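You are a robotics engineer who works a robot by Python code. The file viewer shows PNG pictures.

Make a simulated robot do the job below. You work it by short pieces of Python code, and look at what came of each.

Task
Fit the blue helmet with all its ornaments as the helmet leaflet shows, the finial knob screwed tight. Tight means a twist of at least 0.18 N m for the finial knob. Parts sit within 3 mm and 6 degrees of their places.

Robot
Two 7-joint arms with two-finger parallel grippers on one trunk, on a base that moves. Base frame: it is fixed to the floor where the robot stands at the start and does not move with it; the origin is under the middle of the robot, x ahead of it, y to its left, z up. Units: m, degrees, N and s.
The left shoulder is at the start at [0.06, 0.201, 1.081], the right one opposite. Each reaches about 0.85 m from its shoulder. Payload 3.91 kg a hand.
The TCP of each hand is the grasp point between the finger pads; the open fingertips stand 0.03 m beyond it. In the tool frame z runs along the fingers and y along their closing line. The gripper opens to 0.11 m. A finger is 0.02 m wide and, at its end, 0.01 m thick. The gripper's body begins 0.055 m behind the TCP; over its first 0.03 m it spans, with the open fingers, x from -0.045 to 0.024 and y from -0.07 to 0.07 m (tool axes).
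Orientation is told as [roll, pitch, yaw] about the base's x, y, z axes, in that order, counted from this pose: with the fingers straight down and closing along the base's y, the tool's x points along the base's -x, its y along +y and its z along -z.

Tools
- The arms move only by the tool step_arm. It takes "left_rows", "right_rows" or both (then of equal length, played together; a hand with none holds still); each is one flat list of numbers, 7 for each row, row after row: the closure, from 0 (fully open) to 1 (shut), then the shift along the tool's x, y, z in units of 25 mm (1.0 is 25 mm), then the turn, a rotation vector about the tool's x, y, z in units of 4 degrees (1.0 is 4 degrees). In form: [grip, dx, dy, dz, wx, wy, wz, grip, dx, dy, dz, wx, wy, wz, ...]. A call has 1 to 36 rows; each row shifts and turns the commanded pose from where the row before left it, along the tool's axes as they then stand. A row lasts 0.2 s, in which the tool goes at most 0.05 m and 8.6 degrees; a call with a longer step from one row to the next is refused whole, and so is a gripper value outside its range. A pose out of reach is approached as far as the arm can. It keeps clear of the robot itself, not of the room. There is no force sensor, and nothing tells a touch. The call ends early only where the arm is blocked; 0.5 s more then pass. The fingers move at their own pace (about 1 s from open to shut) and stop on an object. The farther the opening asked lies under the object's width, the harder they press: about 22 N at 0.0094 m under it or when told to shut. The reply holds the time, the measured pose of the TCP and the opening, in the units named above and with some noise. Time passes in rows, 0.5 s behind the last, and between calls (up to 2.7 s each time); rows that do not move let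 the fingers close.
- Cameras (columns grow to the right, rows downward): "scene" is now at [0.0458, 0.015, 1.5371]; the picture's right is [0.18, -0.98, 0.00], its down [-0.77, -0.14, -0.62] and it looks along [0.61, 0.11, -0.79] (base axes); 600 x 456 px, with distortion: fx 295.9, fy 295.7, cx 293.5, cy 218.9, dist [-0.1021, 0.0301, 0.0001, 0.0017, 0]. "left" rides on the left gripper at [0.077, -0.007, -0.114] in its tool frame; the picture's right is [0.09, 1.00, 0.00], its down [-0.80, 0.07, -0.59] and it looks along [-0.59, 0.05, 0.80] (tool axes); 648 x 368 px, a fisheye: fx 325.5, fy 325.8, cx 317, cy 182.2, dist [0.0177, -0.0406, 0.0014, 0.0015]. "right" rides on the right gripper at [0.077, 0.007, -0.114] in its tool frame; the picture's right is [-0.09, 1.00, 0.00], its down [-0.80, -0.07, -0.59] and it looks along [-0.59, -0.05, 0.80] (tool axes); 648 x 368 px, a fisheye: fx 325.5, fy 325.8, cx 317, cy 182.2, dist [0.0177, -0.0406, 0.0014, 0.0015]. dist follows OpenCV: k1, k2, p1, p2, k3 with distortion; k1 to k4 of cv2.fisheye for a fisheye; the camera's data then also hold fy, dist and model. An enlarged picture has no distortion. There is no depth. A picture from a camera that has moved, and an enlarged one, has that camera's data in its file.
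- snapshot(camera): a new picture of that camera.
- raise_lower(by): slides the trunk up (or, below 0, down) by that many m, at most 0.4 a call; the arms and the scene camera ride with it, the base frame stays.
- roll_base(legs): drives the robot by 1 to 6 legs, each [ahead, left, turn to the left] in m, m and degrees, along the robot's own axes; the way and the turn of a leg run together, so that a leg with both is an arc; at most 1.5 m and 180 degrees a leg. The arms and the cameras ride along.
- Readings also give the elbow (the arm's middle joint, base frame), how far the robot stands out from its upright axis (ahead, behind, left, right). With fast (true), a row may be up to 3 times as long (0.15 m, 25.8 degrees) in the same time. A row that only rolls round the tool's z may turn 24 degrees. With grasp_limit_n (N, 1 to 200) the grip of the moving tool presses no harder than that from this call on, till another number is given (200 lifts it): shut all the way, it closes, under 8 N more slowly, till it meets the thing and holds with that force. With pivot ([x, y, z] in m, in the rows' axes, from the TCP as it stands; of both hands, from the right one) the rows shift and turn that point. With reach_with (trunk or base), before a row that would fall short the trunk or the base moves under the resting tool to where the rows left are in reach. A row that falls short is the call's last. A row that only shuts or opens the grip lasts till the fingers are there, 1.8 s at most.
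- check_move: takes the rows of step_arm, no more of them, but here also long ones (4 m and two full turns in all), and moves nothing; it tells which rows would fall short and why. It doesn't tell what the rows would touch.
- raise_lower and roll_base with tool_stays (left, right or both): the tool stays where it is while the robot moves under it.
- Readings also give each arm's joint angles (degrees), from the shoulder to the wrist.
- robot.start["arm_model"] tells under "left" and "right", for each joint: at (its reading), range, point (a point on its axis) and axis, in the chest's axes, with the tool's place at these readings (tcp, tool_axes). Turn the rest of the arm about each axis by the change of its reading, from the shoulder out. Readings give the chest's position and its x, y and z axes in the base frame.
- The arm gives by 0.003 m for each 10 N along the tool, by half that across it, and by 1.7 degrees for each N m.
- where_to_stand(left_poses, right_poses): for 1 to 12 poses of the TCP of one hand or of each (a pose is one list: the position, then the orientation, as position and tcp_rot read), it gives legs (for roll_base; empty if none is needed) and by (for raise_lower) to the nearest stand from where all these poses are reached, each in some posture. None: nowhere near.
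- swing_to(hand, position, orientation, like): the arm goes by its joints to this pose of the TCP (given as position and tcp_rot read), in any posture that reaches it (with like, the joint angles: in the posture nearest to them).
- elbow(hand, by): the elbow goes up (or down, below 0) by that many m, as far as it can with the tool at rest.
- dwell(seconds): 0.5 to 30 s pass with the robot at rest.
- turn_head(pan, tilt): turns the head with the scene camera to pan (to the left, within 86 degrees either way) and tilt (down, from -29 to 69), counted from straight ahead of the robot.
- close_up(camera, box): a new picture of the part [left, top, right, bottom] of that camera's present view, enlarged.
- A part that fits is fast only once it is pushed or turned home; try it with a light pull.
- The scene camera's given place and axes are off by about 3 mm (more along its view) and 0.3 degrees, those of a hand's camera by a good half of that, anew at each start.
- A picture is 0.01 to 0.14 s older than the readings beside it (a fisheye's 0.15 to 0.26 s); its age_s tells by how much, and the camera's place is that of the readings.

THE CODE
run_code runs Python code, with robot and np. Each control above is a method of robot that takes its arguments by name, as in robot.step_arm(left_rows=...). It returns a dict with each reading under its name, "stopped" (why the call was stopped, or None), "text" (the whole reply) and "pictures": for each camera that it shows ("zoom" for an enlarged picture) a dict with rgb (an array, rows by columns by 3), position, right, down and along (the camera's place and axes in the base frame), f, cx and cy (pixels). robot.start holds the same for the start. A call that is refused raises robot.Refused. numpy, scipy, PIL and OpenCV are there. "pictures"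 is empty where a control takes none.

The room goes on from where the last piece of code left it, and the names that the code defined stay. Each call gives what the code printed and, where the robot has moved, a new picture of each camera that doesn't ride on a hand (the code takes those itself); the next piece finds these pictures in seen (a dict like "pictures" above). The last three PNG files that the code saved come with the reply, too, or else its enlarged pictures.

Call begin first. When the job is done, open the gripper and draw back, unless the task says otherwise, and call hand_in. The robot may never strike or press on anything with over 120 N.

Request:
begin()

```text
The code runs in /workdir/runs/start0.
clock: 0.0
left_position: [0.3719, 0.3328, 1.1765]
left_tcp_rot: [-0.1, 0.0, 0.0]
left_opening: 0.1101
left_joint angles: [1.2, 0.1, -2.5, 91.7, -20.0, 87.1, -2.9]
left_elbow: [0.0602, 0.3168, 1.3999]
right_position: [0.3072, 0.0178, 1.1628]
right_tcp_rot: [-0.1, 0.0, 0.1]
right_opening: 0.1101
right_joint angles: [-58.4, 18.5, -9.4, 95.4, -10.1, 81.8, 51.8]
right_elbow: [0.1169, -0.226, 1.4163]
trunk travel left (down, up): [-0.525, 0.065]
robot x, y, heading: [0.0011, -0.0031, -0.1]
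stands out: [0.418, 0.287, 0.404, 0.296]
chest position: [0.0015, 0.0002, 1.0807]
chest axes: [[1.0, 0.0, -0.0011], [0.0, 1.0, -0.0007], [0.0011, 0.0007, 1.0]]
head pan, tilt: [10.6, 51.7]
at 0 s; pictures: scene
```

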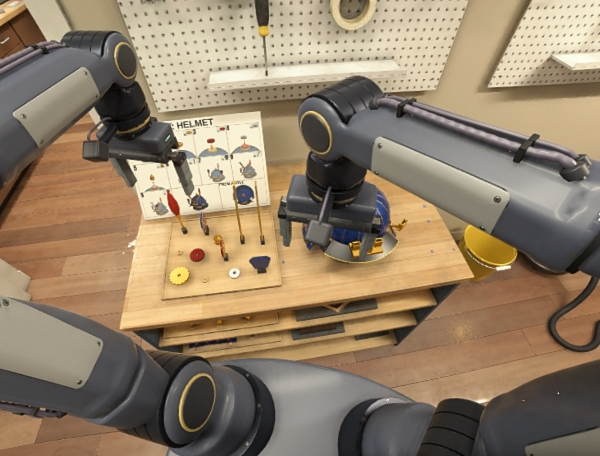

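```python
import pprint
from PIL import Image
s=robot.start
for k,v in s.items():
    if k!='pictures': print(k, v)
def save(p,name,sc=1):
    im=Image.fromarray(np.asarray(p['rgb']).astype(np.uint8))
    if sc!=1: im=im.resize((int(im.width*sc),int(im.height*sc)),Image.LANCZOS)
    im.save(name)
r=robot.close_up(camera='scene',box=[130,105,280,225]); print(r['text'])
save(r['pictures']['zoom'],'a.png')
print({k:v for k,v in r['pictures']['zoom'].items() if k!='rgb'}, r['pictures']['zoom']['rgb'].shape)
r=robot.snapshot(camera='left'); save(r['pictures']['left'],'b.png',1.5)
print({k:v for k,v in r['pictures']['left'].items() if k!='rgb'})
r=robot.snapshot(camera='right'); save(r['pictures']['right'],'c.png',1.5)
```

```text
stopped None
text clock: 0.0
left_position: [0.3719, 0.3328, 1.1765]
left_tcp_rot: [-0.1, 0.0, 0.0]
left_opening: 0.1101
left_joint angles: [1.2, 0.1, -2.5, 91.7, -20.0, 87.1, -2.9]
left_elbow: [0.0602, 0.3168, 1.3999]
right_position: [0.3072, 0.0178, 1.1628]
right_tcp_rot: [-0.1, 0.0, 0.1]
right_opening: 0.1101
right_joint angles: [-58.4, 18.5, -9.4, 95.4, -10.1, 81.8, 51.8]
right_elbow: [0.1169, -0.226, 1.4163]
trunk travel left (down, up): [-0.525, 0.065]
robot x, y, heading: [0.0011, -0.0031, -0.1]
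stands out: [0.418, 0.287, 0.404, 0.296]
chest position: [0.0015, 0.0002, 1.0807]
chest axes: [[1.0, 0.0, -0.0011], [0.0, 1.0, -0.0007], [0.0011, 0.0007, 1.0]]
head pan, tilt: [10.6, 51.7]
clock 0.0
left_position [0.3719, 0.3328, 1.1765]
left_tcp_rot [-0.1, 0.0, 0.0]
left_opening 0.1101
left_joint angles [1.2, 0.1, -2.5, 91.7, -20.0, 87.1, -2.9]
left_elbow [0.0602, 0.3168, 1.3999]
right_position [0.3072, 0.0178, 1.1628]
right_tcp_rot [-0.1, 0.0, 0.1]
right_opening 0.1101
right_joint angles [-58.4, 18.5, -9.4, 95.4, -10.1, 81.8, 51.8]
right_elbow [0.1169, -0.226, 1.4163]
trunk travel left (down, up) [-0.525, 0.065]
robot x, y, heading [0.0011, -0.0031, -0.1]
stands out [0.418, 0.287, 0.404, 0.296]
chest position [0.0015, 0.0002, 1.0807]
chest axes [[1.0, 0.0, -0.0011], [0.0, 1.0, -0.0007], [0.0011, 0.0007, 1.0]]
head pan, tilt [10.6, 51.7]
arm_model {'left': {'at': [1.17, 0.07, -2.53, 91.71, -20.03, 87.07, -2.87], 'range': [[-129.0, 129.0], [-84.0, 118.0], [-147.0, 147.0], [2.0, 152.0], [-164.0, 164.0], [-115.0, 115.0], [-172.0, 172.0]], 'point': [[0.059, 0.1455, -0.1508], [0.0588, 0.2006, 0.0004], [0.0588, 0.2353, 0.0957], [0.0589, 0.3163, 0.318], [0.1584, 0.3213, 0.313], [0.3701, 0.3319, 0.3024], [0.3701, 0.332, 0.2324]], 'axis': [[-0.001, 0.3422, 0.9396], [-0.02, 0.9394, -0.3422], [-0.0001, -0.3422, -0.9396], [-0.0642, 0.9377, -0.3415], [-0.9975, -0.0501, 0.0501], [-0.0501, 0.9987, 0.0007], [-0.001, -0.0007, 1.0]], 'slides': [False, False, False, False, False, False, False], 'tcp': [0.3703, 0.3321, 0.0974], 'tool_axes': [[-1.0, 0.0, -0.001], [0.0, 1.0, 0.0007], [0.001, 0.0007, -1.0]]}, 'right': {'at': [-58.38, 18.54, -9.44, 95.41, -10.1, 81.75, 51.83], 'range': [[-129.0, 129.0], [-84.0, 118.0], [-147.0, 147.0], [2.0, 152.0], [-164.0, 164.0], [-115.0, 115.0], [-172.0, 172.0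]], 'point': [[0.059, -0.1469, -0.151], [0.0588, -0.2022, 0.0001], [0.0756, -0.2095, 0.0999], [0.1148, -0.2264, 0.3326], [0.1759, -0.1487, 0.3184], [0.3057, 0.0164, 0.2882], [0.3057, 0.0165, 0.2182]], 'axis': [[0.001, 0.3436, -0.9391], [-0.8517, 0.4924, 0.1792], [0.1656, -0.0715, 0.9836], [-0.7587, 0.628, 0.1734], [0.6117, 0.7782, -0.1422], [-0.7862, 0.618, -0.0003], [0.001, 0.0008, -1.0]], 'slides': [False, False, False, False, False, False, False], 'tcp': [0.3059, 0.0166, 0.0832], 'tool_axes': [[-1.0, -0.0001, -0.001], [-0.0001, 1.0, 0.0008], [0.001, 0.0008, -1.0]]}}
3.60 times; it has an f, cx and cy of its own
{'position': array([0.0458, 0.015 , 1.5371]), 'right': array([ 1.841e-01, -9.829e-01,  5.000e-04]), 'down': array([-0.7722, -0.1449, -0.6186]), 'along': array([ 0.6081,  0.1135, -0.7857]), 'f': 1066.6, 'cx': 633.5, 'cy': 430.4, 'age_s': 0.094} (453, 600, 3)
{'position': array([0.2958, 0.3274, 1.2915]), 'right': array([-0.0875,  0.9961, -0.0013]), 'down': array([0.8013, 0.0712, 0.5941]), 'along': array([ 0.5919,  0.0509, -0.8044]), 'f': 325.5, 'cx': 317.0, 'cy': 182.2, 'fy': 325.8, 'dist': array([ 0.0177, -0.0406,  0.0014,  0.0015]), 'model': 'fisheye', 'age_s': 0.198}
at 0 s; pictures: a.png, b.png, c.png
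```

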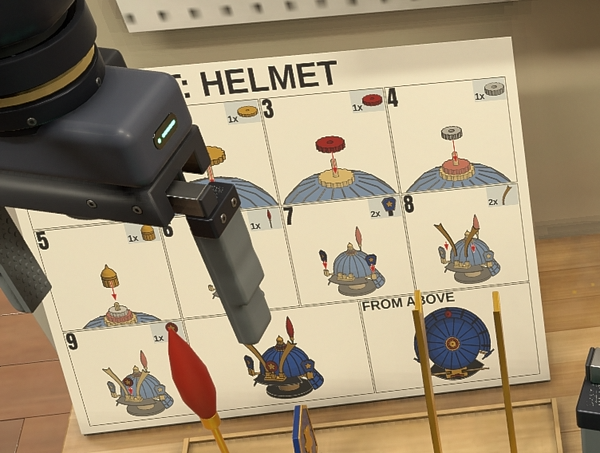

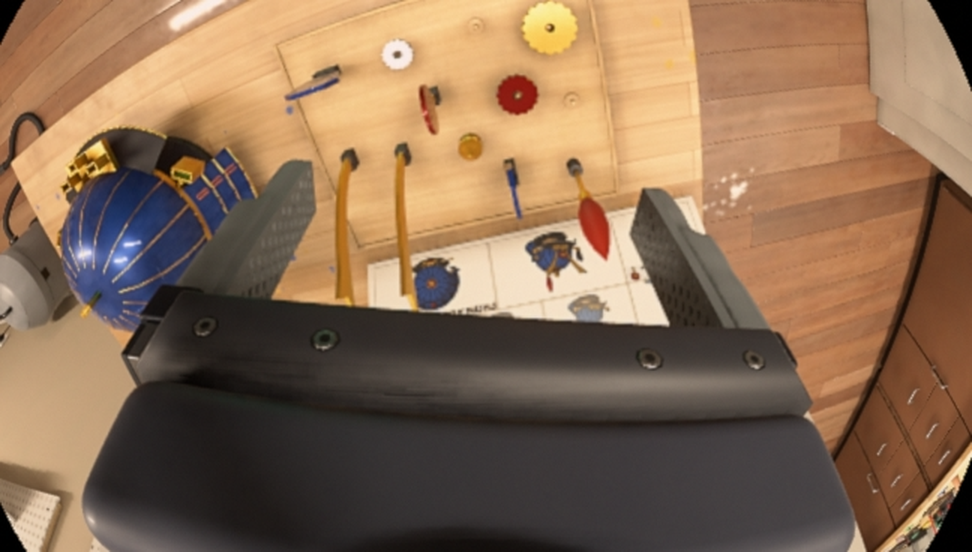

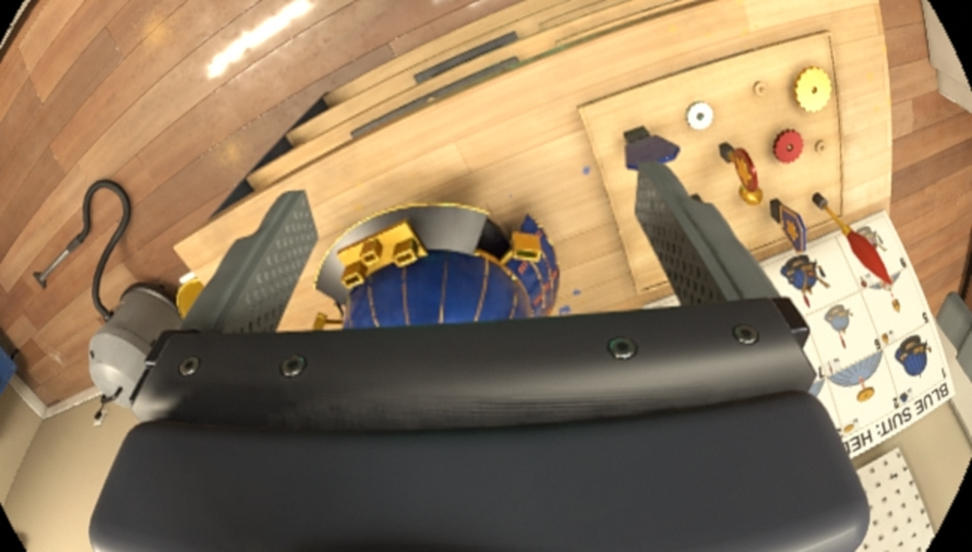

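```python
import cv2, json, pickle
from scipy.spatial.transform import Rotation as Rot
np.set_printoptions(precision=4,suppress=True,linewidth=160)
R0=np.diag([-1.,1,-1])
def RPY(rpy): return Rot.from_euler('xyz',rpy,degrees=True).as_matrix()@R0
def toRPY(R): return Rot.from_matrix(R@R0.T).as_euler('xyz',degrees=True)
ST={k:v for k,v in robot.start.items()}
GR={'left':0.,'right':0.}
def upd(r):
    for k,v in r.items():
        if k not in('pictures',): ST[k]=v
    return r
def pose(h): return np.array(ST[h+'_position'],float), RPY(ST[h+'_tcp_rot'])
def mkrows(p0,Ra,p1,Rb,g,v=0.03,w=6.0,nmin=1):
    d=np.array(p1)-p0
    rv=Rot.from_matrix(Ra.T@Rb).as_rotvec()
    n=max(nmin,int(np.ceil(np.linalg.norm(d)/v-1e-9)),int(np.ceil(np.degrees(np.linalg.norm(rv))/w-1e-9)))
    rows=[];R=Ra.copy()
    for i in range(n):
        rows.append([g,*(R.T@d/n/0.025),*(np.degrees(rv)/n/4)])
        R=R@Rot.from_rotvec(rv/n).as_matrix()
    return rows
def flat(rows): return [float(x) for r in rows for x in r]
def show(h):
    print(h,'pos',ST[h+'_position'],'rot',ST[h+'_tcp_rot'],'open',ST[h+'_opening'],'q',ST[h+'_joint angles'],'t',ST['clock'])
def step(h,rows,**kw):
    for i in range(0,len(rows),36):
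        r=upd(robot.step_arm(**{h+'_rows':flat(rows[i:i+36])},**kw))
        if r['stopped']: print('STOPPED',r['stopped']); break
    return r
def go(h,p=None,R=None,g=None,v=0.03,w=6.0,quiet=False,**kw):
    p0,Ra=pose(h)
    if p is None: p=p0
    if R is None: R=Ra
    R=np.array(R,float)
    if R.shape==(3,): R=RPY(R)
    if g is not None: GR[h]=g
    r=step(h,mkrows(p0,Ra,np.array(p,float),R,GR[h],v,w),**kw)
    if not quiet: show(h)
    return r
r=go('left',[0.30,0.50,1.20],[0,0,0]); print(r['text'])
r=go('right',[0.28,-0.36,1.20],[0,0,0])
```

```text
left pos [0.2999, 0.4995, 1.2022] rot [-0.2, 0.0, 0.0] open 0.1101 q [15.2, -2.1, -18.8, 78.8, -17.2, 91.6, -36.2] t 2.6
clock: 2.6
left_position: [0.2999, 0.4995, 1.2022]
left_tcp_rot: [-0.2, 0.0, 0.0]
left_opening: 0.1101
left_joint angles: [15.2, -2.1, -18.8, 78.8, -17.2, 91.6, -36.2]
left_elbow: [0.0508, 0.3156, 1.3988]
right_position: [0.3067, 0.0182, 1.1628]
right_tcp_rot: [-0.2, 0.0, 0.1]
right_opening: 0.1101
right_joint angles: [-58.4, 18.6, -9.4, 95.4, -10.1, 81.8, 51.8]
right_elbow: [0.1169, -0.226, 1.4163]
left joints allow a turn about the tool's z of: [130.0, -200.0]
trunk travel left (down, up): [-0.525, 0.065]
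robot x, y, heading: [0.0011, -0.0031, -0.1]
stands out: [0.361, 0.287, 0.57, 0.296]
chest position: [0.0013, 0.0004, 1.0807]
chest axes: [[1.0, 0.0, -0.0009], [0.0, 1.0, -0.001], [0.0009, 0.001, 1.0]]
head pan, tilt: [10.6, 51.7]
right pos [0.2795, -0.3614, 1.1986] rot [0.1, 0.1, 0.0] open 0.1101 q [-41.3, -20.1, -34.7, 99.2, -31.3, 99.4, 3.9] t 5.8
at 6 s; pictures: scene
```

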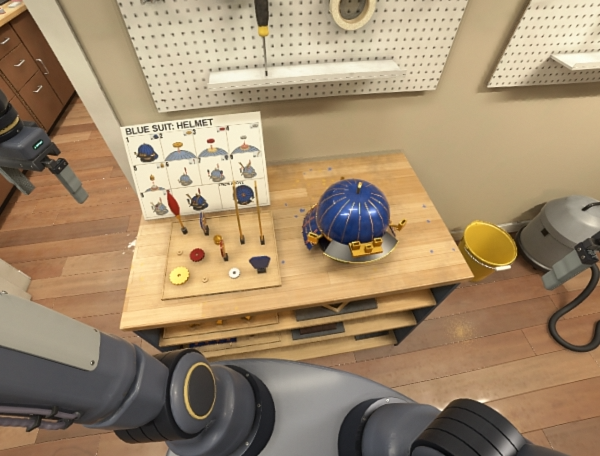

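```python
def zoom(cam,box,name,sc=1.6):
    r=robot.close_up(camera=cam,box=[float(b) for b in box]); p=r['pictures']['zoom']; save(p,name,sc); return p
z1=zoom('scene',[118,108,275,225],'a.png',2)
z2=zoom('scene',[150,170,300,305],'b.png',2)
z3=zoom('scene',[290,165,420,275],'c.png',2)
```

```text
at 6 s; pictures: a.png, b.png, c.png
```

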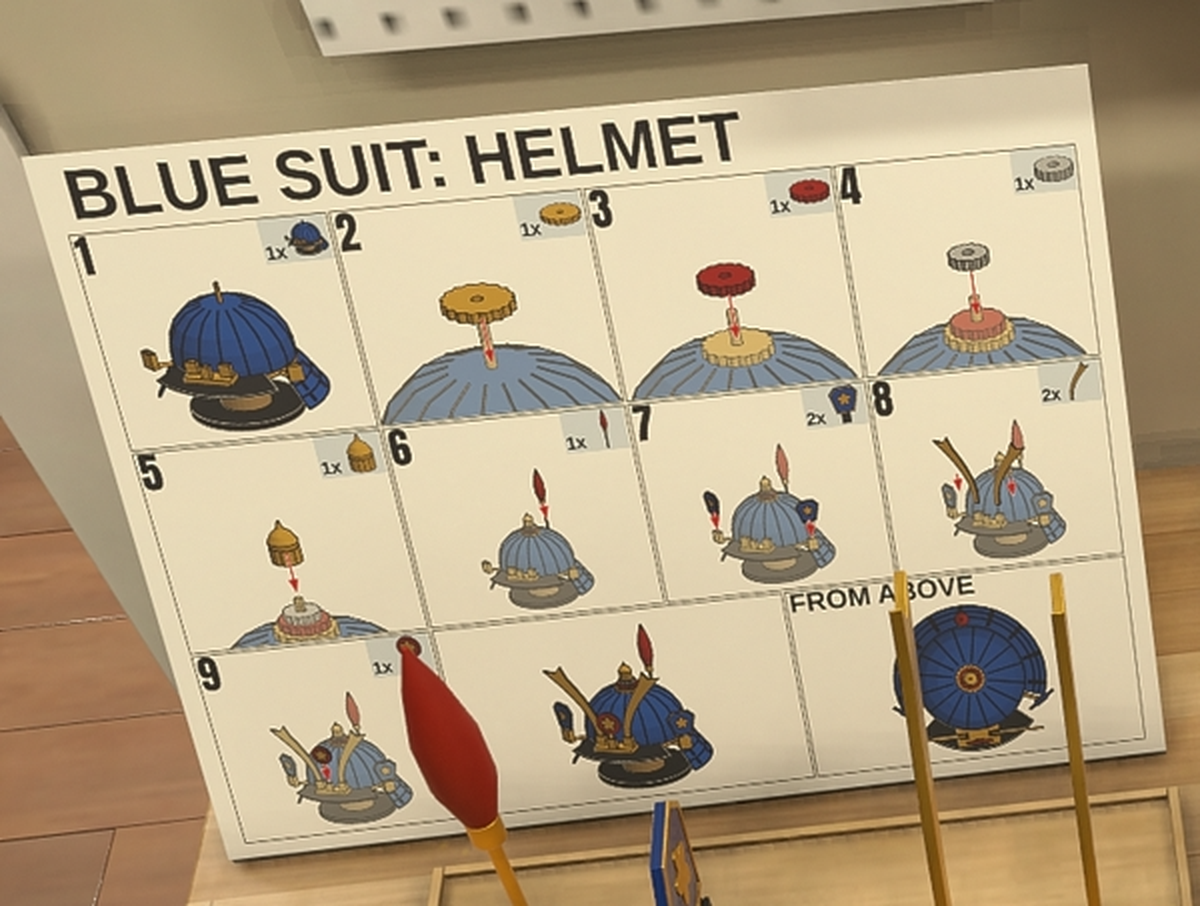

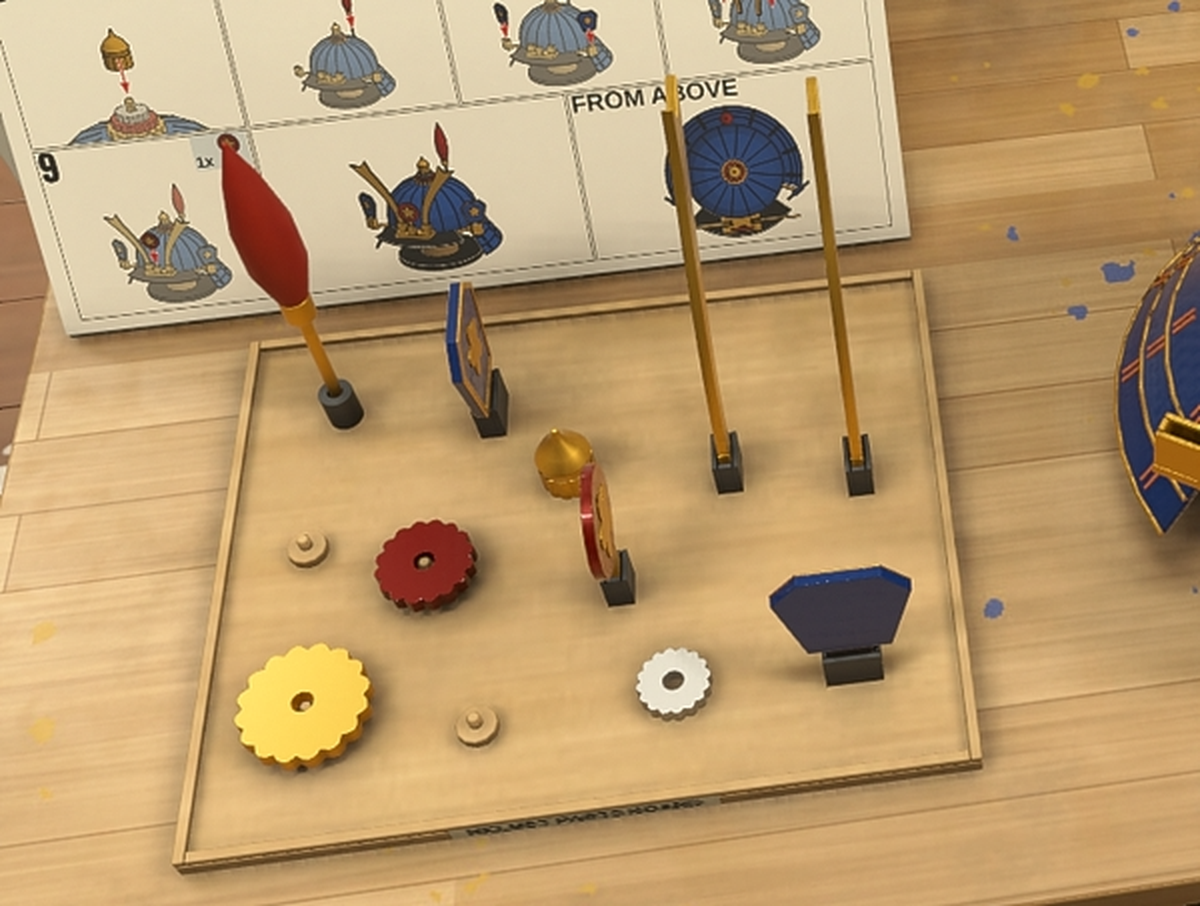

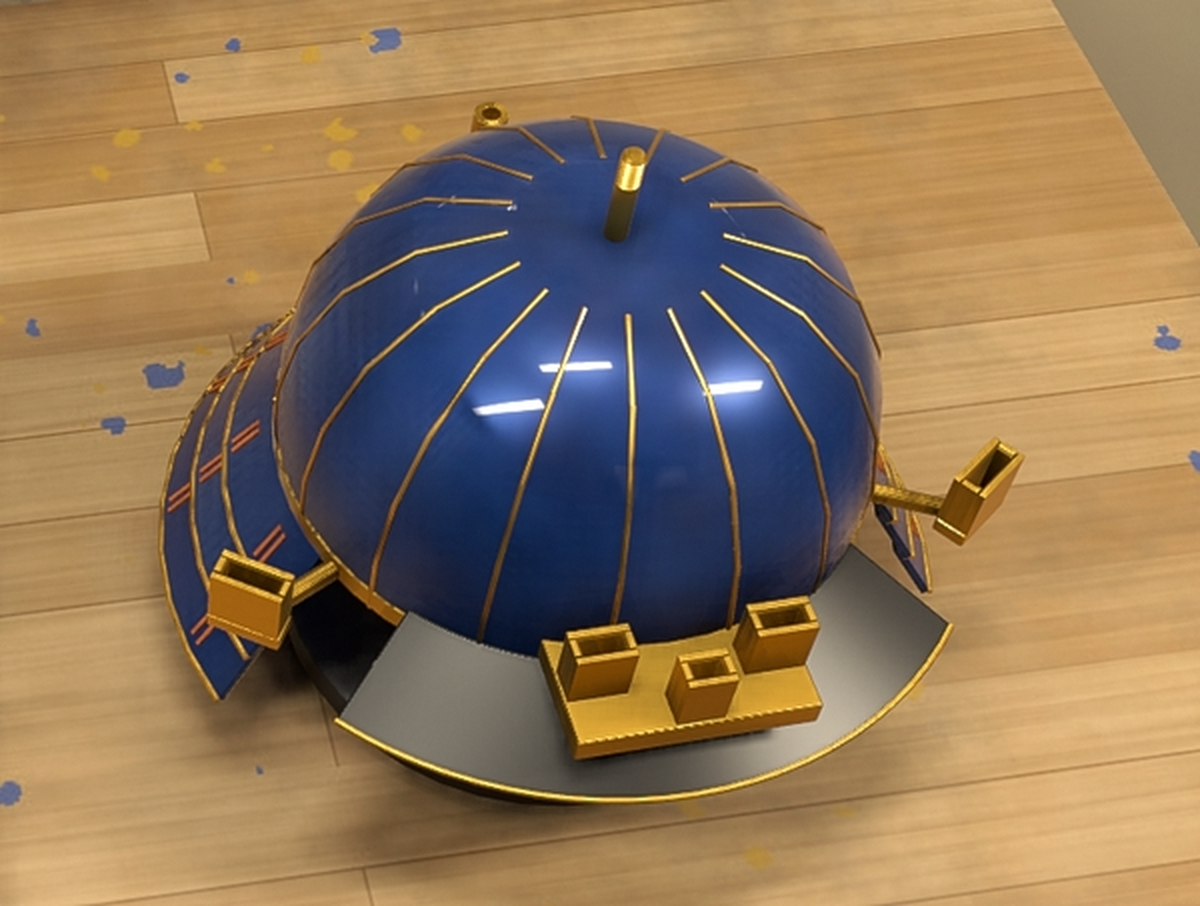

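```python
z1=zoom('scene',[170,150,270,225],'a.png',2.4)
z2=zoom('scene',[125,150,225,225],'b.png',2.4)
z3=zoom('scene',[140,260,440,400],'c.png',2)
```

```text
at 6 s; pictures: a.png, b.png, c.png
```

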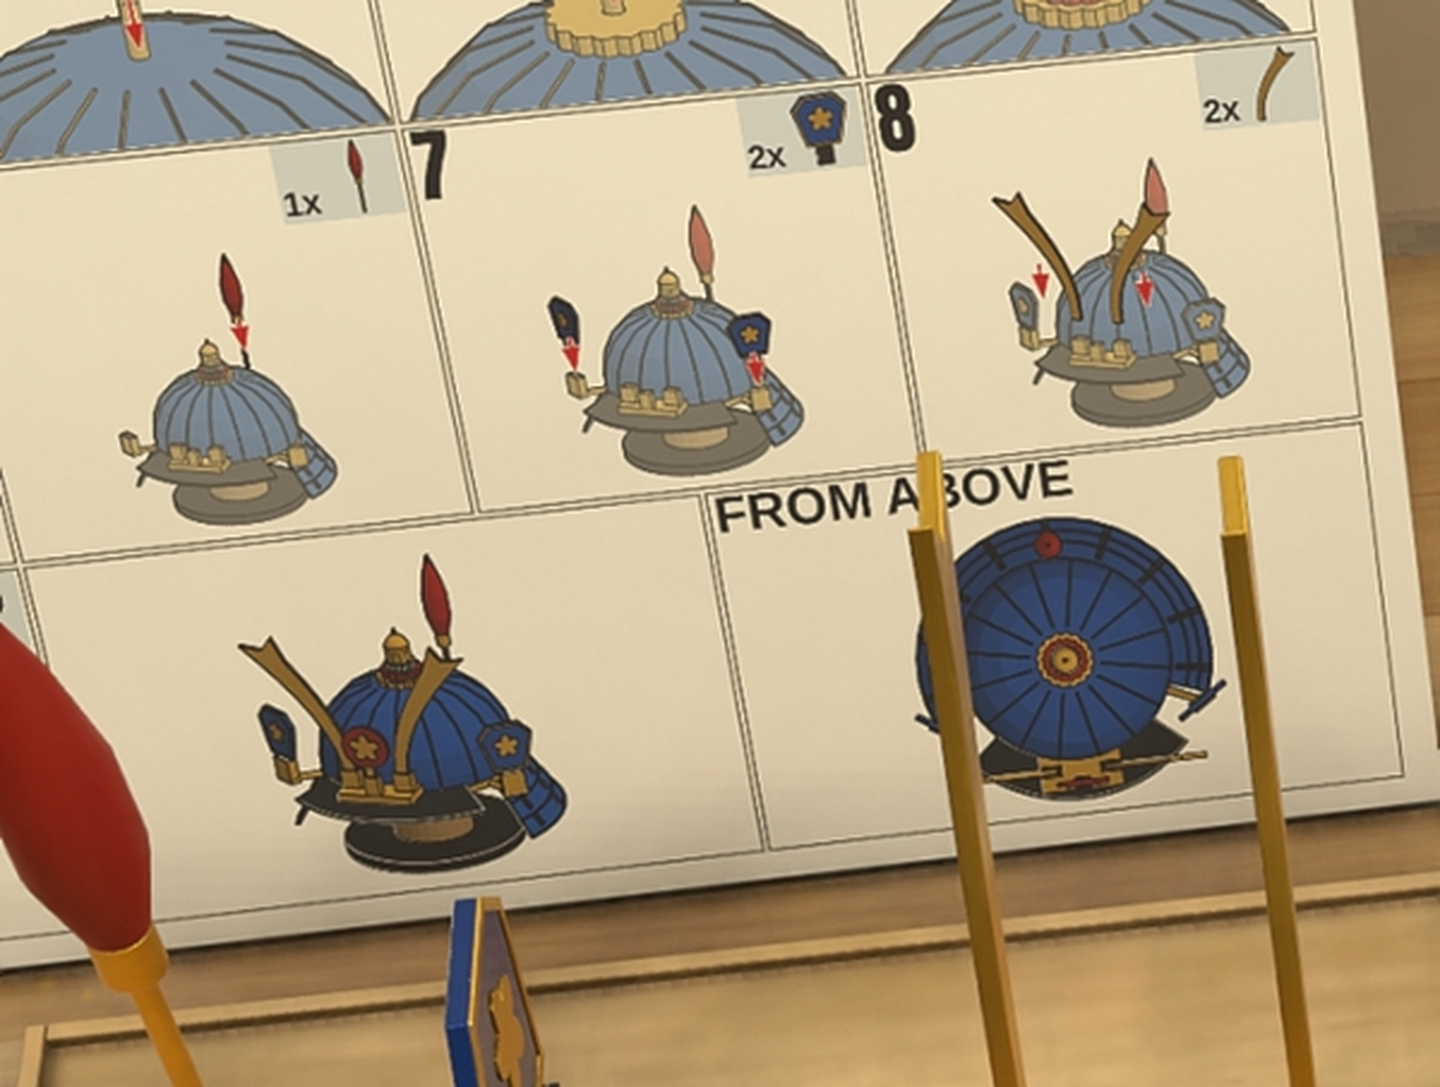

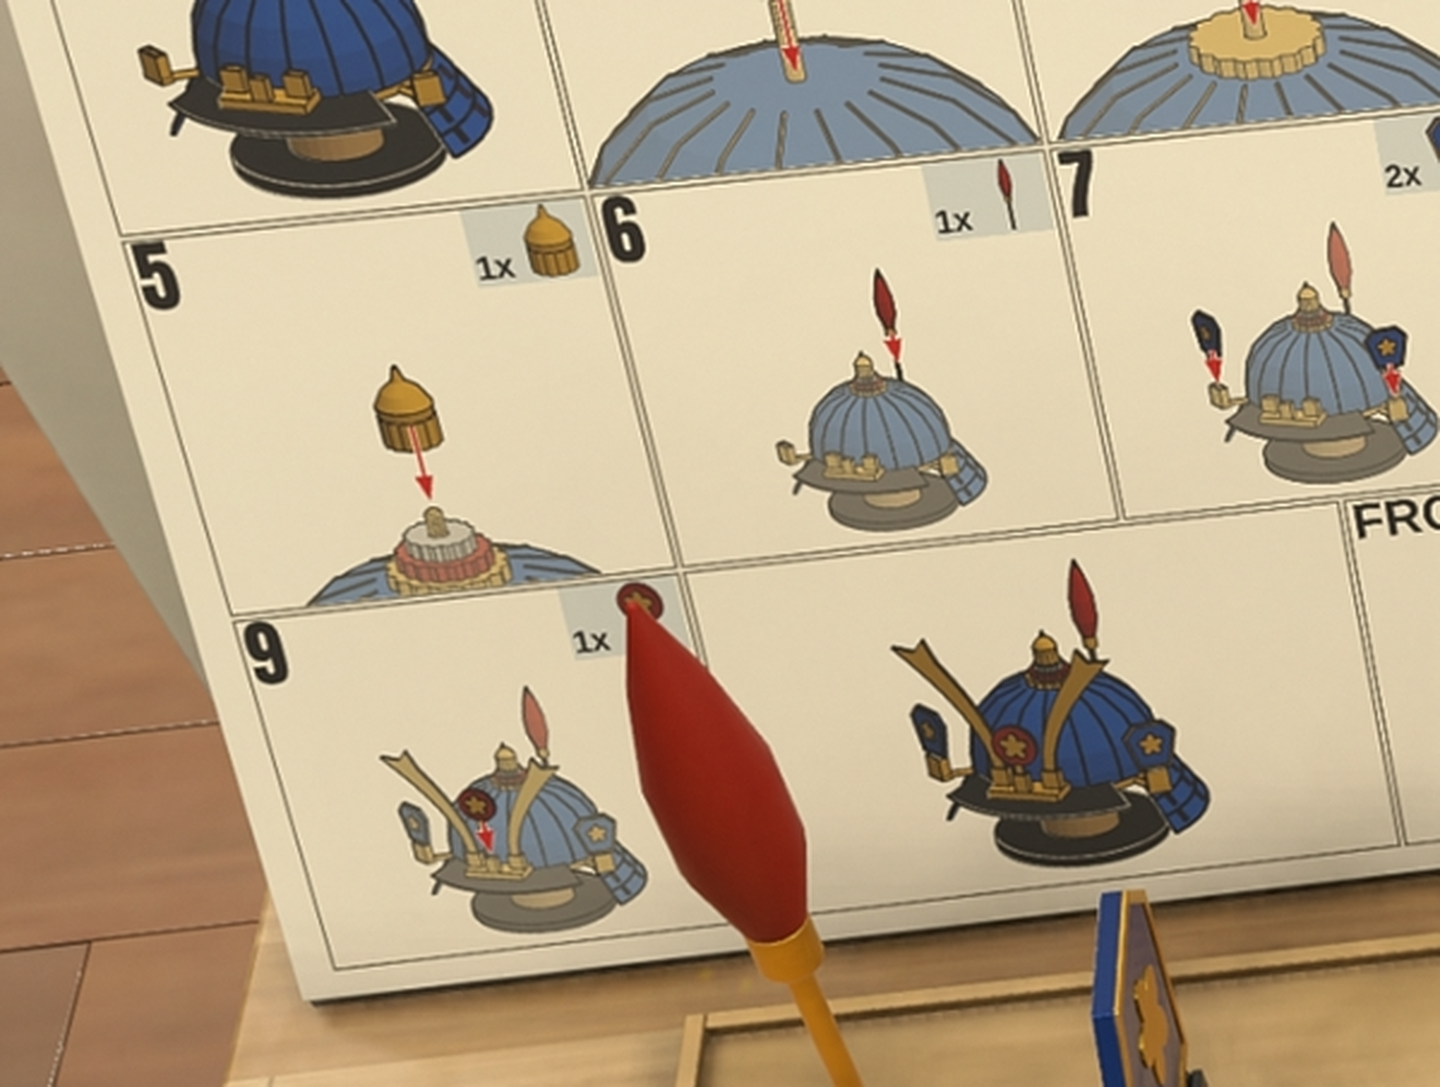

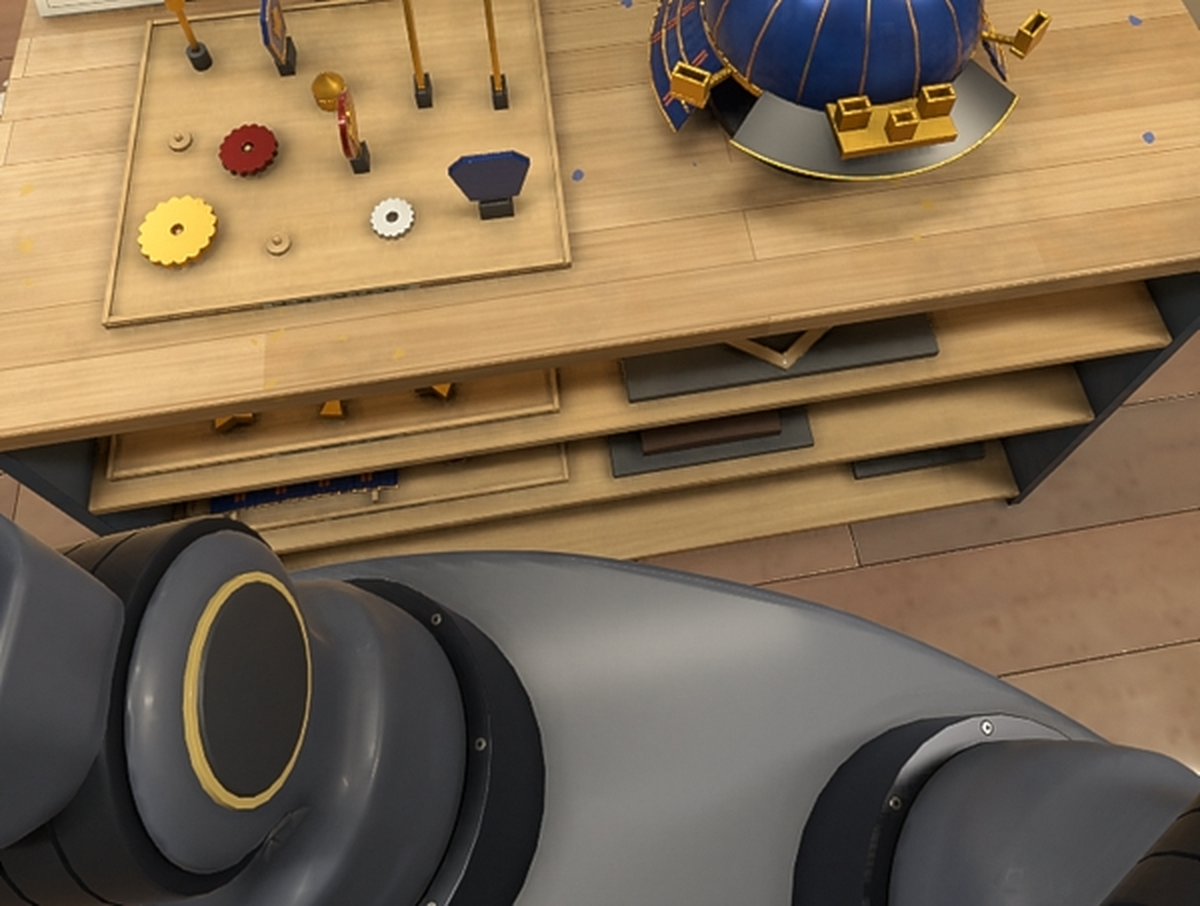

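```python
def camR(p): return np.stack([p['right'],p['down'],p['along']],1).astype(float)
def orth(M):
    U,_,Vt=np.linalg.svd(M); return U@Vt
def Kof(p): return np.array([[p['f'],0,p['cx']],[0,p.get('fy',p['f']),p['cy']],[0,0,1.]])
def nrm(p,u,v):
    pt=np.array([[[u,v]]],float)
    if p.get('model')=='fisheye': x=cv2.fisheye.undistortPoints(pt,Kof(p),np.array(p['dist'],float))[0,0]
    elif p.get('dist') is not None: x=cv2.undistortPoints(pt,Kof(p),np.array(p['dist'],float))[0,0]
    else: x=np.array([(u-p['cx'])/p['f'],(v-p['cy'])/p.get('fy',p['f'])])
    return np.array([x[0],x[1],1.])
def ray(p,u,v):
    d=orth(camR(p))@nrm(p,u,v); return np.array(p['position'],float),d/np.linalg.norm(d)
def projc(p,Xc):
    Xc=np.atleast_2d(Xc).astype(float)
    if p.get('model')=='fisheye':
        return cv2.fisheye.projectPoints(Xc[None],np.zeros(3),np.zeros(3),Kof(p),np.array(p['dist'],float))[0][0]
    d=np.array(p['dist'],float) if p.get('dist') is not None else np.zeros(5)
    return cv2.projectPoints(Xc,np.zeros(3),np.zeros(3),Kof(p),d)[0][:,0]
def proj(p,P):
    P=np.array(P,float); o=projc(p,(np.atleast_2d(P)-p['position'])@orth(camR(p)))
    return o[0] if P.ndim==1 else o
def tri(rays):
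    A=np.zeros((3,3));b=np.zeros(3)
    for o,d in rays:
        M=np.eye(3)-np.outer(d,d);A+=M;b+=M@o
    X=np.linalg.solve(A,b)
    return X,[round(float(np.linalg.norm(np.cross(X-o,d)))*1000,2) for o,d in rays]
def onz(p,u,v,z):
    o,d=ray(p,u,v); return o+d*(z-o[2])/d[2]
def snap(cam):
    r=robot.snapshot(camera=cam); upd(r); return r['pictures'][cam]
sc=snap('scene'); print({k:v for k,v in sc.items() if k!='rgb'})
fe=dict(f=325.5,fy=325.8,cx=317,cy=182.2,dist=[0.0177,-0.0406,0.0014,0.0015],model='fisheye')
L0=dict(fe,position=np.array([0.2958,0.3274,1.2915]),right=[-0.0875,0.9961,-0.0013],down=[0.8013,0.0712,0.5941],along=[0.5919,0.0509,-0.8044])
for n,a,b in [('gold',(550,27),(179,275)),('red',(517,95),(197,255)),('silver',(397,54),(234.5,273)),('plume tip',(608,258),(168,191)),('post',(85,312),(360,182))]:
    print(n,tri([ray(L0,a[0]/1.5,a[1]/1.5),ray(sc,*b)]))
print(robot.snapshot(camera='left').keys())
```

```text
{'position': array([0.0451, 0.0142, 1.5373]), 'right': array([ 0.1841, -0.9829,  0.0001]), 'down': array([-0.7719, -0.1446, -0.619 ]), 'along': array([ 0.6085,  0.1139, -0.7854]), 'f': 295.9, 'cx': 293.5, 'cy': 218.9, 'fy': 295.7, 'dist': array([-0.1021,  0.0301,  0.0001,  0.0017,  0.    ]), 'model': 'radial', 'age_s': 0.098}
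gold (array([0.3559, 0.402 , 0.802 ]), [3.93, 3.93])
red (array([0.4333, 0.3801, 0.7914]), [3.29, 3.29])
silver (array([0.3997, 0.2532, 0.7872]), [3.4, 3.4])
plume tip (array([0.5232, 0.4593, 0.9546]), [5.3, 5.3])
post (array([ 0.5968, -0.0527,  1.0073]), [5.35, 5.35])
dict_keys(['stopped', 'text', 'taken', 'pictures'])
at 6 s; pictures: none, as the robot has not moved
```

```python
CAL={'left':[], 'right':[]}
def rd(n=1):
    r=upd(robot.dwell(seconds=0.5)); return r
def shot(h,box=None):
    if box is None: p=robot.snapshot(camera=h)['pictures'][h]
    else: p=robot.close_up(camera=h,box=[float(b) for b in box])['pictures']['zoom']
    p=dict(p); p['cam']=h
    if h!='scene': p['tp'],p['tR']=pose(h)
    return p
r=go('left',[0.36,0.32,1.10],[0,0,0])
for i in range(4):
    rd(); show('left')
    p=shot('left'); print(p['position'],p['right'],p['down'],p['along'])
CAL['left'].append(p); save(p,'a.png',1.8)
z=shot('left',[160,0,480,200]); save(z,'b.png',1.8); print({k:v for k,v in z.items() if k!='rgb'},z['rgb'].shape)
```

```text
left pos [0.3597, 0.3187, 1.0996] rot [0.0, 0.1, 0.0] open 0.1101 q [3.0, 0.2, -3.5, 106.0, -21.0, 72.8, -0.5] t 7.8
left pos [0.3593, 0.3189, 1.0992] rot [-0.1, 0.0, 0.0] open 0.1101 q [3.1, 0.1, -3.6, 106.1, -20.9, 72.6, -0.6] t 8.3
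[0.2817 0.313  1.2136] [-0.0888  0.996  -0.0004] [0.8018 0.0717 0.5933] [ 0.591   0.0524 -0.8049]
left pos [0.3593, 0.319, 1.0993] rot [-0.1, 0.0, 0.0] open 0.1101 q [3.1, 0.1, -3.6, 106.1, -20.9, 72.6, -0.6] t 8.8
[0.2817 0.313  1.2137] [-0.0888  0.996  -0.0003] [0.8017 0.0716 0.5935] [ 0.5912  0.0524 -0.8048]
left pos [0.3593, 0.319, 1.0993] rot [-0.1, 0.0, 0.0] open 0.1101 q [3.1, 0.1, -3.6, 106.1, -20.9, 72.6, -0.6] t 9.3
[0.2817 0.313  1.2136] [-0.0887  0.996  -0.0003] [0.8017 0.0715 0.5934] [ 0.5911  0.0524 -0.8049]
left pos [0.3593, 0.319, 1.0993] rot [-0.1, 0.0, 0.0] open 0.1101 q [3.1, 0.1, -3.6, 106.1, -20.9, 72.6, -0.6] t 9.8
[0.2817 0.313  1.2136] [-0.0888  0.996  -0.0003] [0.8018 0.0716 0.5934] [ 0.5911  0.0524 -0.8049]
{'position': array([0.2817, 0.313 , 1.2136]), 'right': array([-0.0888,  0.996 , -0.0003]), 'down': array([0.8018, 0.0716, 0.5934]), 'along': array([ 0.5911,  0.0524, -0.8049]), 'f': 530.7, 'cx': 316.3, 'cy': 493.1, 'age_s': 0.193, 'cam': 'left', 'tp': array([0.3593, 0.319 , 1.0993]), 'tR': array([[-1.    ,  0.    ,  0.    ],
       [ 0.    ,  1.    , -0.0017],
       [ 0.    , -0.0017, -1.    ]])} (648, 648, 3)
at 10 s; pictures: scene, a.png, b.png
```

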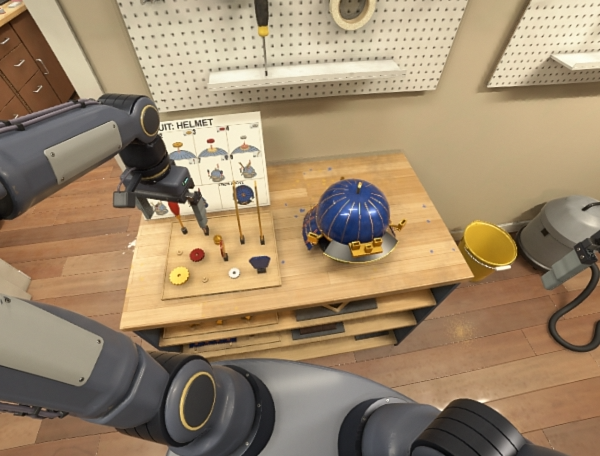

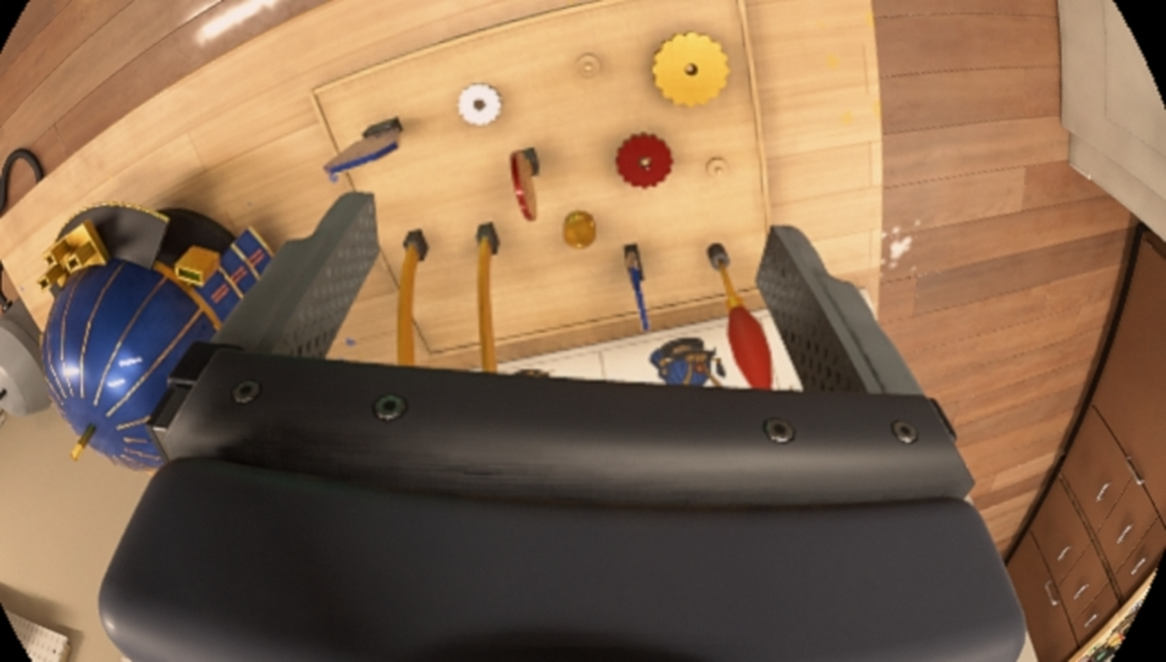

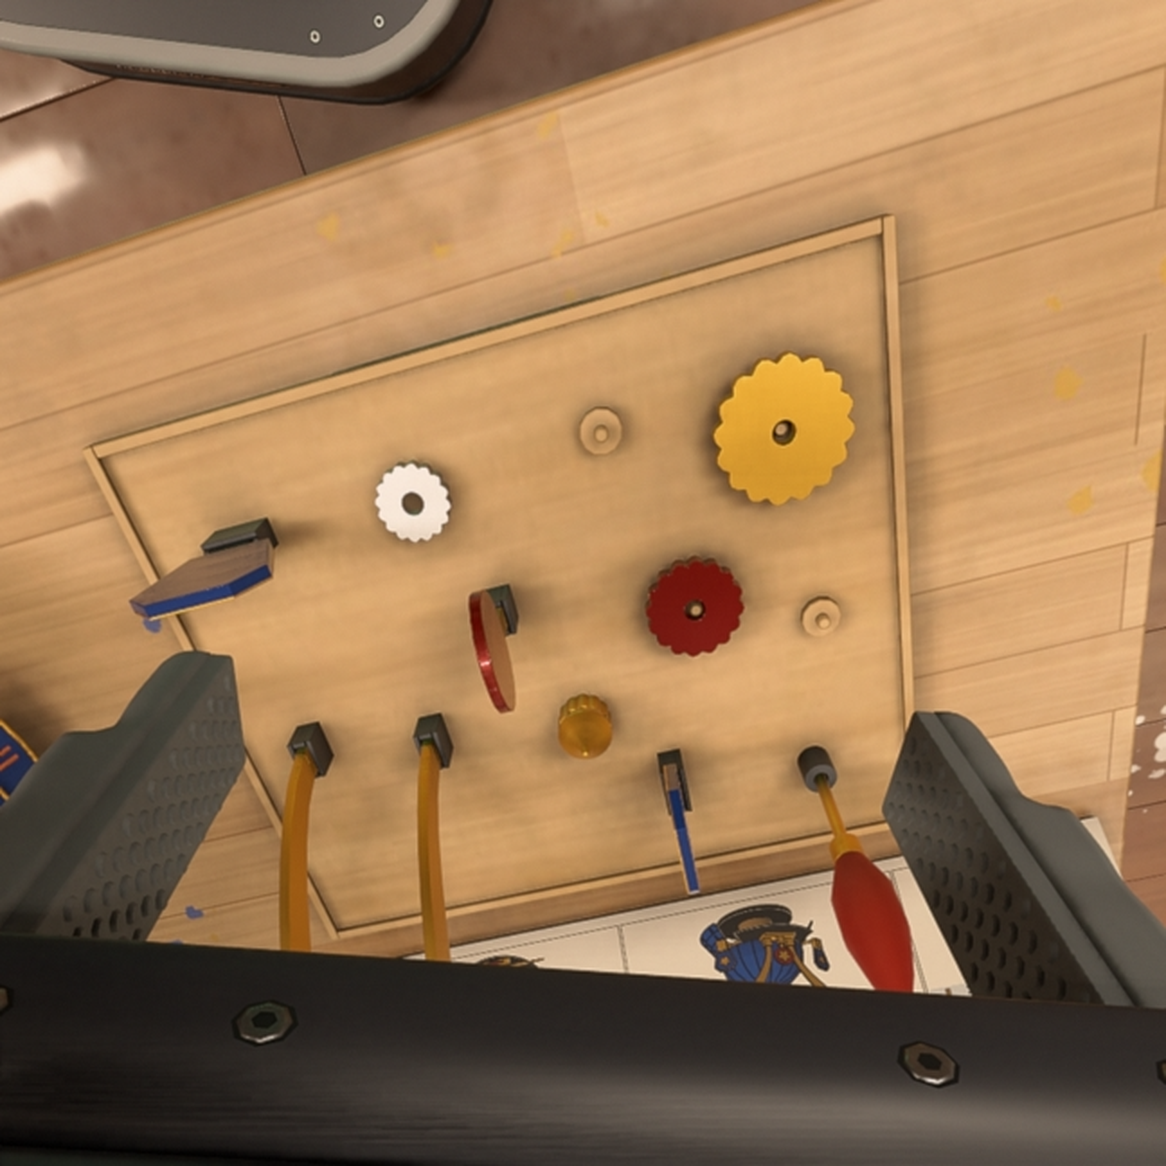

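```python
print([onz(sc,*q,0.775) for q in [(143,220),(270,206),(120,330),(474,278),(402,150)]])
CAL['left']=[z]
def Rz(a): return Rot.from_euler('z',a,degrees=True).as_matrix()
def Ry(a): return Rot.from_euler('y',a,degrees=True).as_matrix()
def Rx(a): return Rot.from_euler('x',a,degrees=True).as_matrix()
def lookpose(T,yaw,pitch=0,roll=0,dist=0.46,ang=22):
    R=Rz(yaw)@Ry(pitch)@Rx(roll)@R0
    d=R@np.array([-np.sin(np.radians(ang)),0,np.cos(np.radians(ang))])
    c=np.array(T)-d*dist
    return c-R@np.array([0.077,0,-0.114]),R
T=[0.44,0.32,0.78]
for yaw,pi,ro,di in [(40,0,0,0.47),(85,10,0,0.47),(130,10,0,0.47),(60,20,15,0.47),(0,22,0,0.46),(-40,0,0,0.47),(-85,5,0,0.47),(-130,10,0,0.47),(-60,15,-15,0.5),(0,-12,0,0.54)]:
    p,R=lookpose(T,yaw,pi,ro,di)
    assert p[2]>1.07,(p,yaw)
    r=go('left',p,R,w=8)
    if r['stopped']: break
    rd()
    CAL['left'].append(shot('left',[160,0,480,200]))
def sheet(pics,name,n=4,w=400):
    ims=[Image.fromarray(np.asarray(p['rgb'] if isinstance(p,dict) else p).astype(np.uint8)) for p in pics]
    ims=[i.resize((w,int(i.height*w/i.width)),Image.LANCZOS) for i in ims]
    h=max(i.height for i in ims); m=(len(ims)+n-1)//n
    S=Image.new('RGB',(n*w,m*h))
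    for k,i in enumerate(ims): S.paste(i,((k%n)*w,(k//n)*h))
    S.save(name)
sheet(CAL['left'],'a.png')
```

```text
[array([0.5378, 0.6218, 0.775 ]), array([0.6759, 0.2136, 0.775 ]), array([0.1859, 0.5052, 0.775 ]), array([ 0.5162, -0.4347,  0.775 ]), array([ 1.0721, -0.2465,  0.775 ])]
left pos [0.365, 0.2595, 1.1012] rot [0.6, -0.2, 39.9] open 0.1101 q [-2.9, 2.1, 1.6, 107.9, -21.4, 73.0, 51.3] t 12.0
left pos [0.436, 0.2783, 1.1148] rot [0.1, 10.2, 85.3] open 0.1101 q [0.6, 12.7, -4.1, 90.2, -9.2, 77.3, 82.9] t 14.6
left pos [0.4668, 0.2892, 1.1132] rot [-0.2, 10.0, 129.8] open 0.1101 q [-4.0, 13.6, -9.9, 89.3, -9.9, 69.8, 126.1] t 16.8
left pos [0.5184, 0.2885, 1.1051] rot [14.8, 20.4, 59.7] open 0.1101 q [4.7, 42.0, 0.6, 50.1, -11.8, 110.0, 55.1] t 19.8
left pos [0.4681, 0.3187, 1.1062] rot [0.2, 22.2, -0.1] open 0.1101 q [11.1, 31.9, 11.5, 66.7, -25.7, 104.4, 2.3] t 22.3
left pos [0.3637, 0.3859, 1.1011] rot [0.3, 0.2, -40.2] open 0.1101 q [29.4, 2.0, 12.4, 99.5, -20.7, 73.3, -52.1] t 24.4
left pos [0.4339, 0.3902, 1.1101] rot [0.0, 5.0, -85.0] open 0.1101 q [25.7, 13.3, 16.8, 86.5, -29.2, 78.3, -88.9] t 26.5
left pos [0.4663, 0.3511, 1.1126] rot [0.0, 9.9, -130.5] open 0.1101 q [23.8, 14.4, 23.1, 88.7, -34.6, 73.0, -124.4] t 28.6
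left pos [0.5072, 0.3823, 1.1363] rot [-15.2, 14.8, -59.9] open 0.1101 q [12.2, 39.0, 10.8, 46.7, -34.1, 112.7, -65.3] t 31.6
left pos [0.2371, 0.3204, 1.1327] rot [0.1, -12.0, 0.0] open 0.1101 q [23.1, -31.5, 6.5, 123.3, -12.5, 70.7, -16.7] t 35.1
at 36 s; pictures: scene, a.png
```

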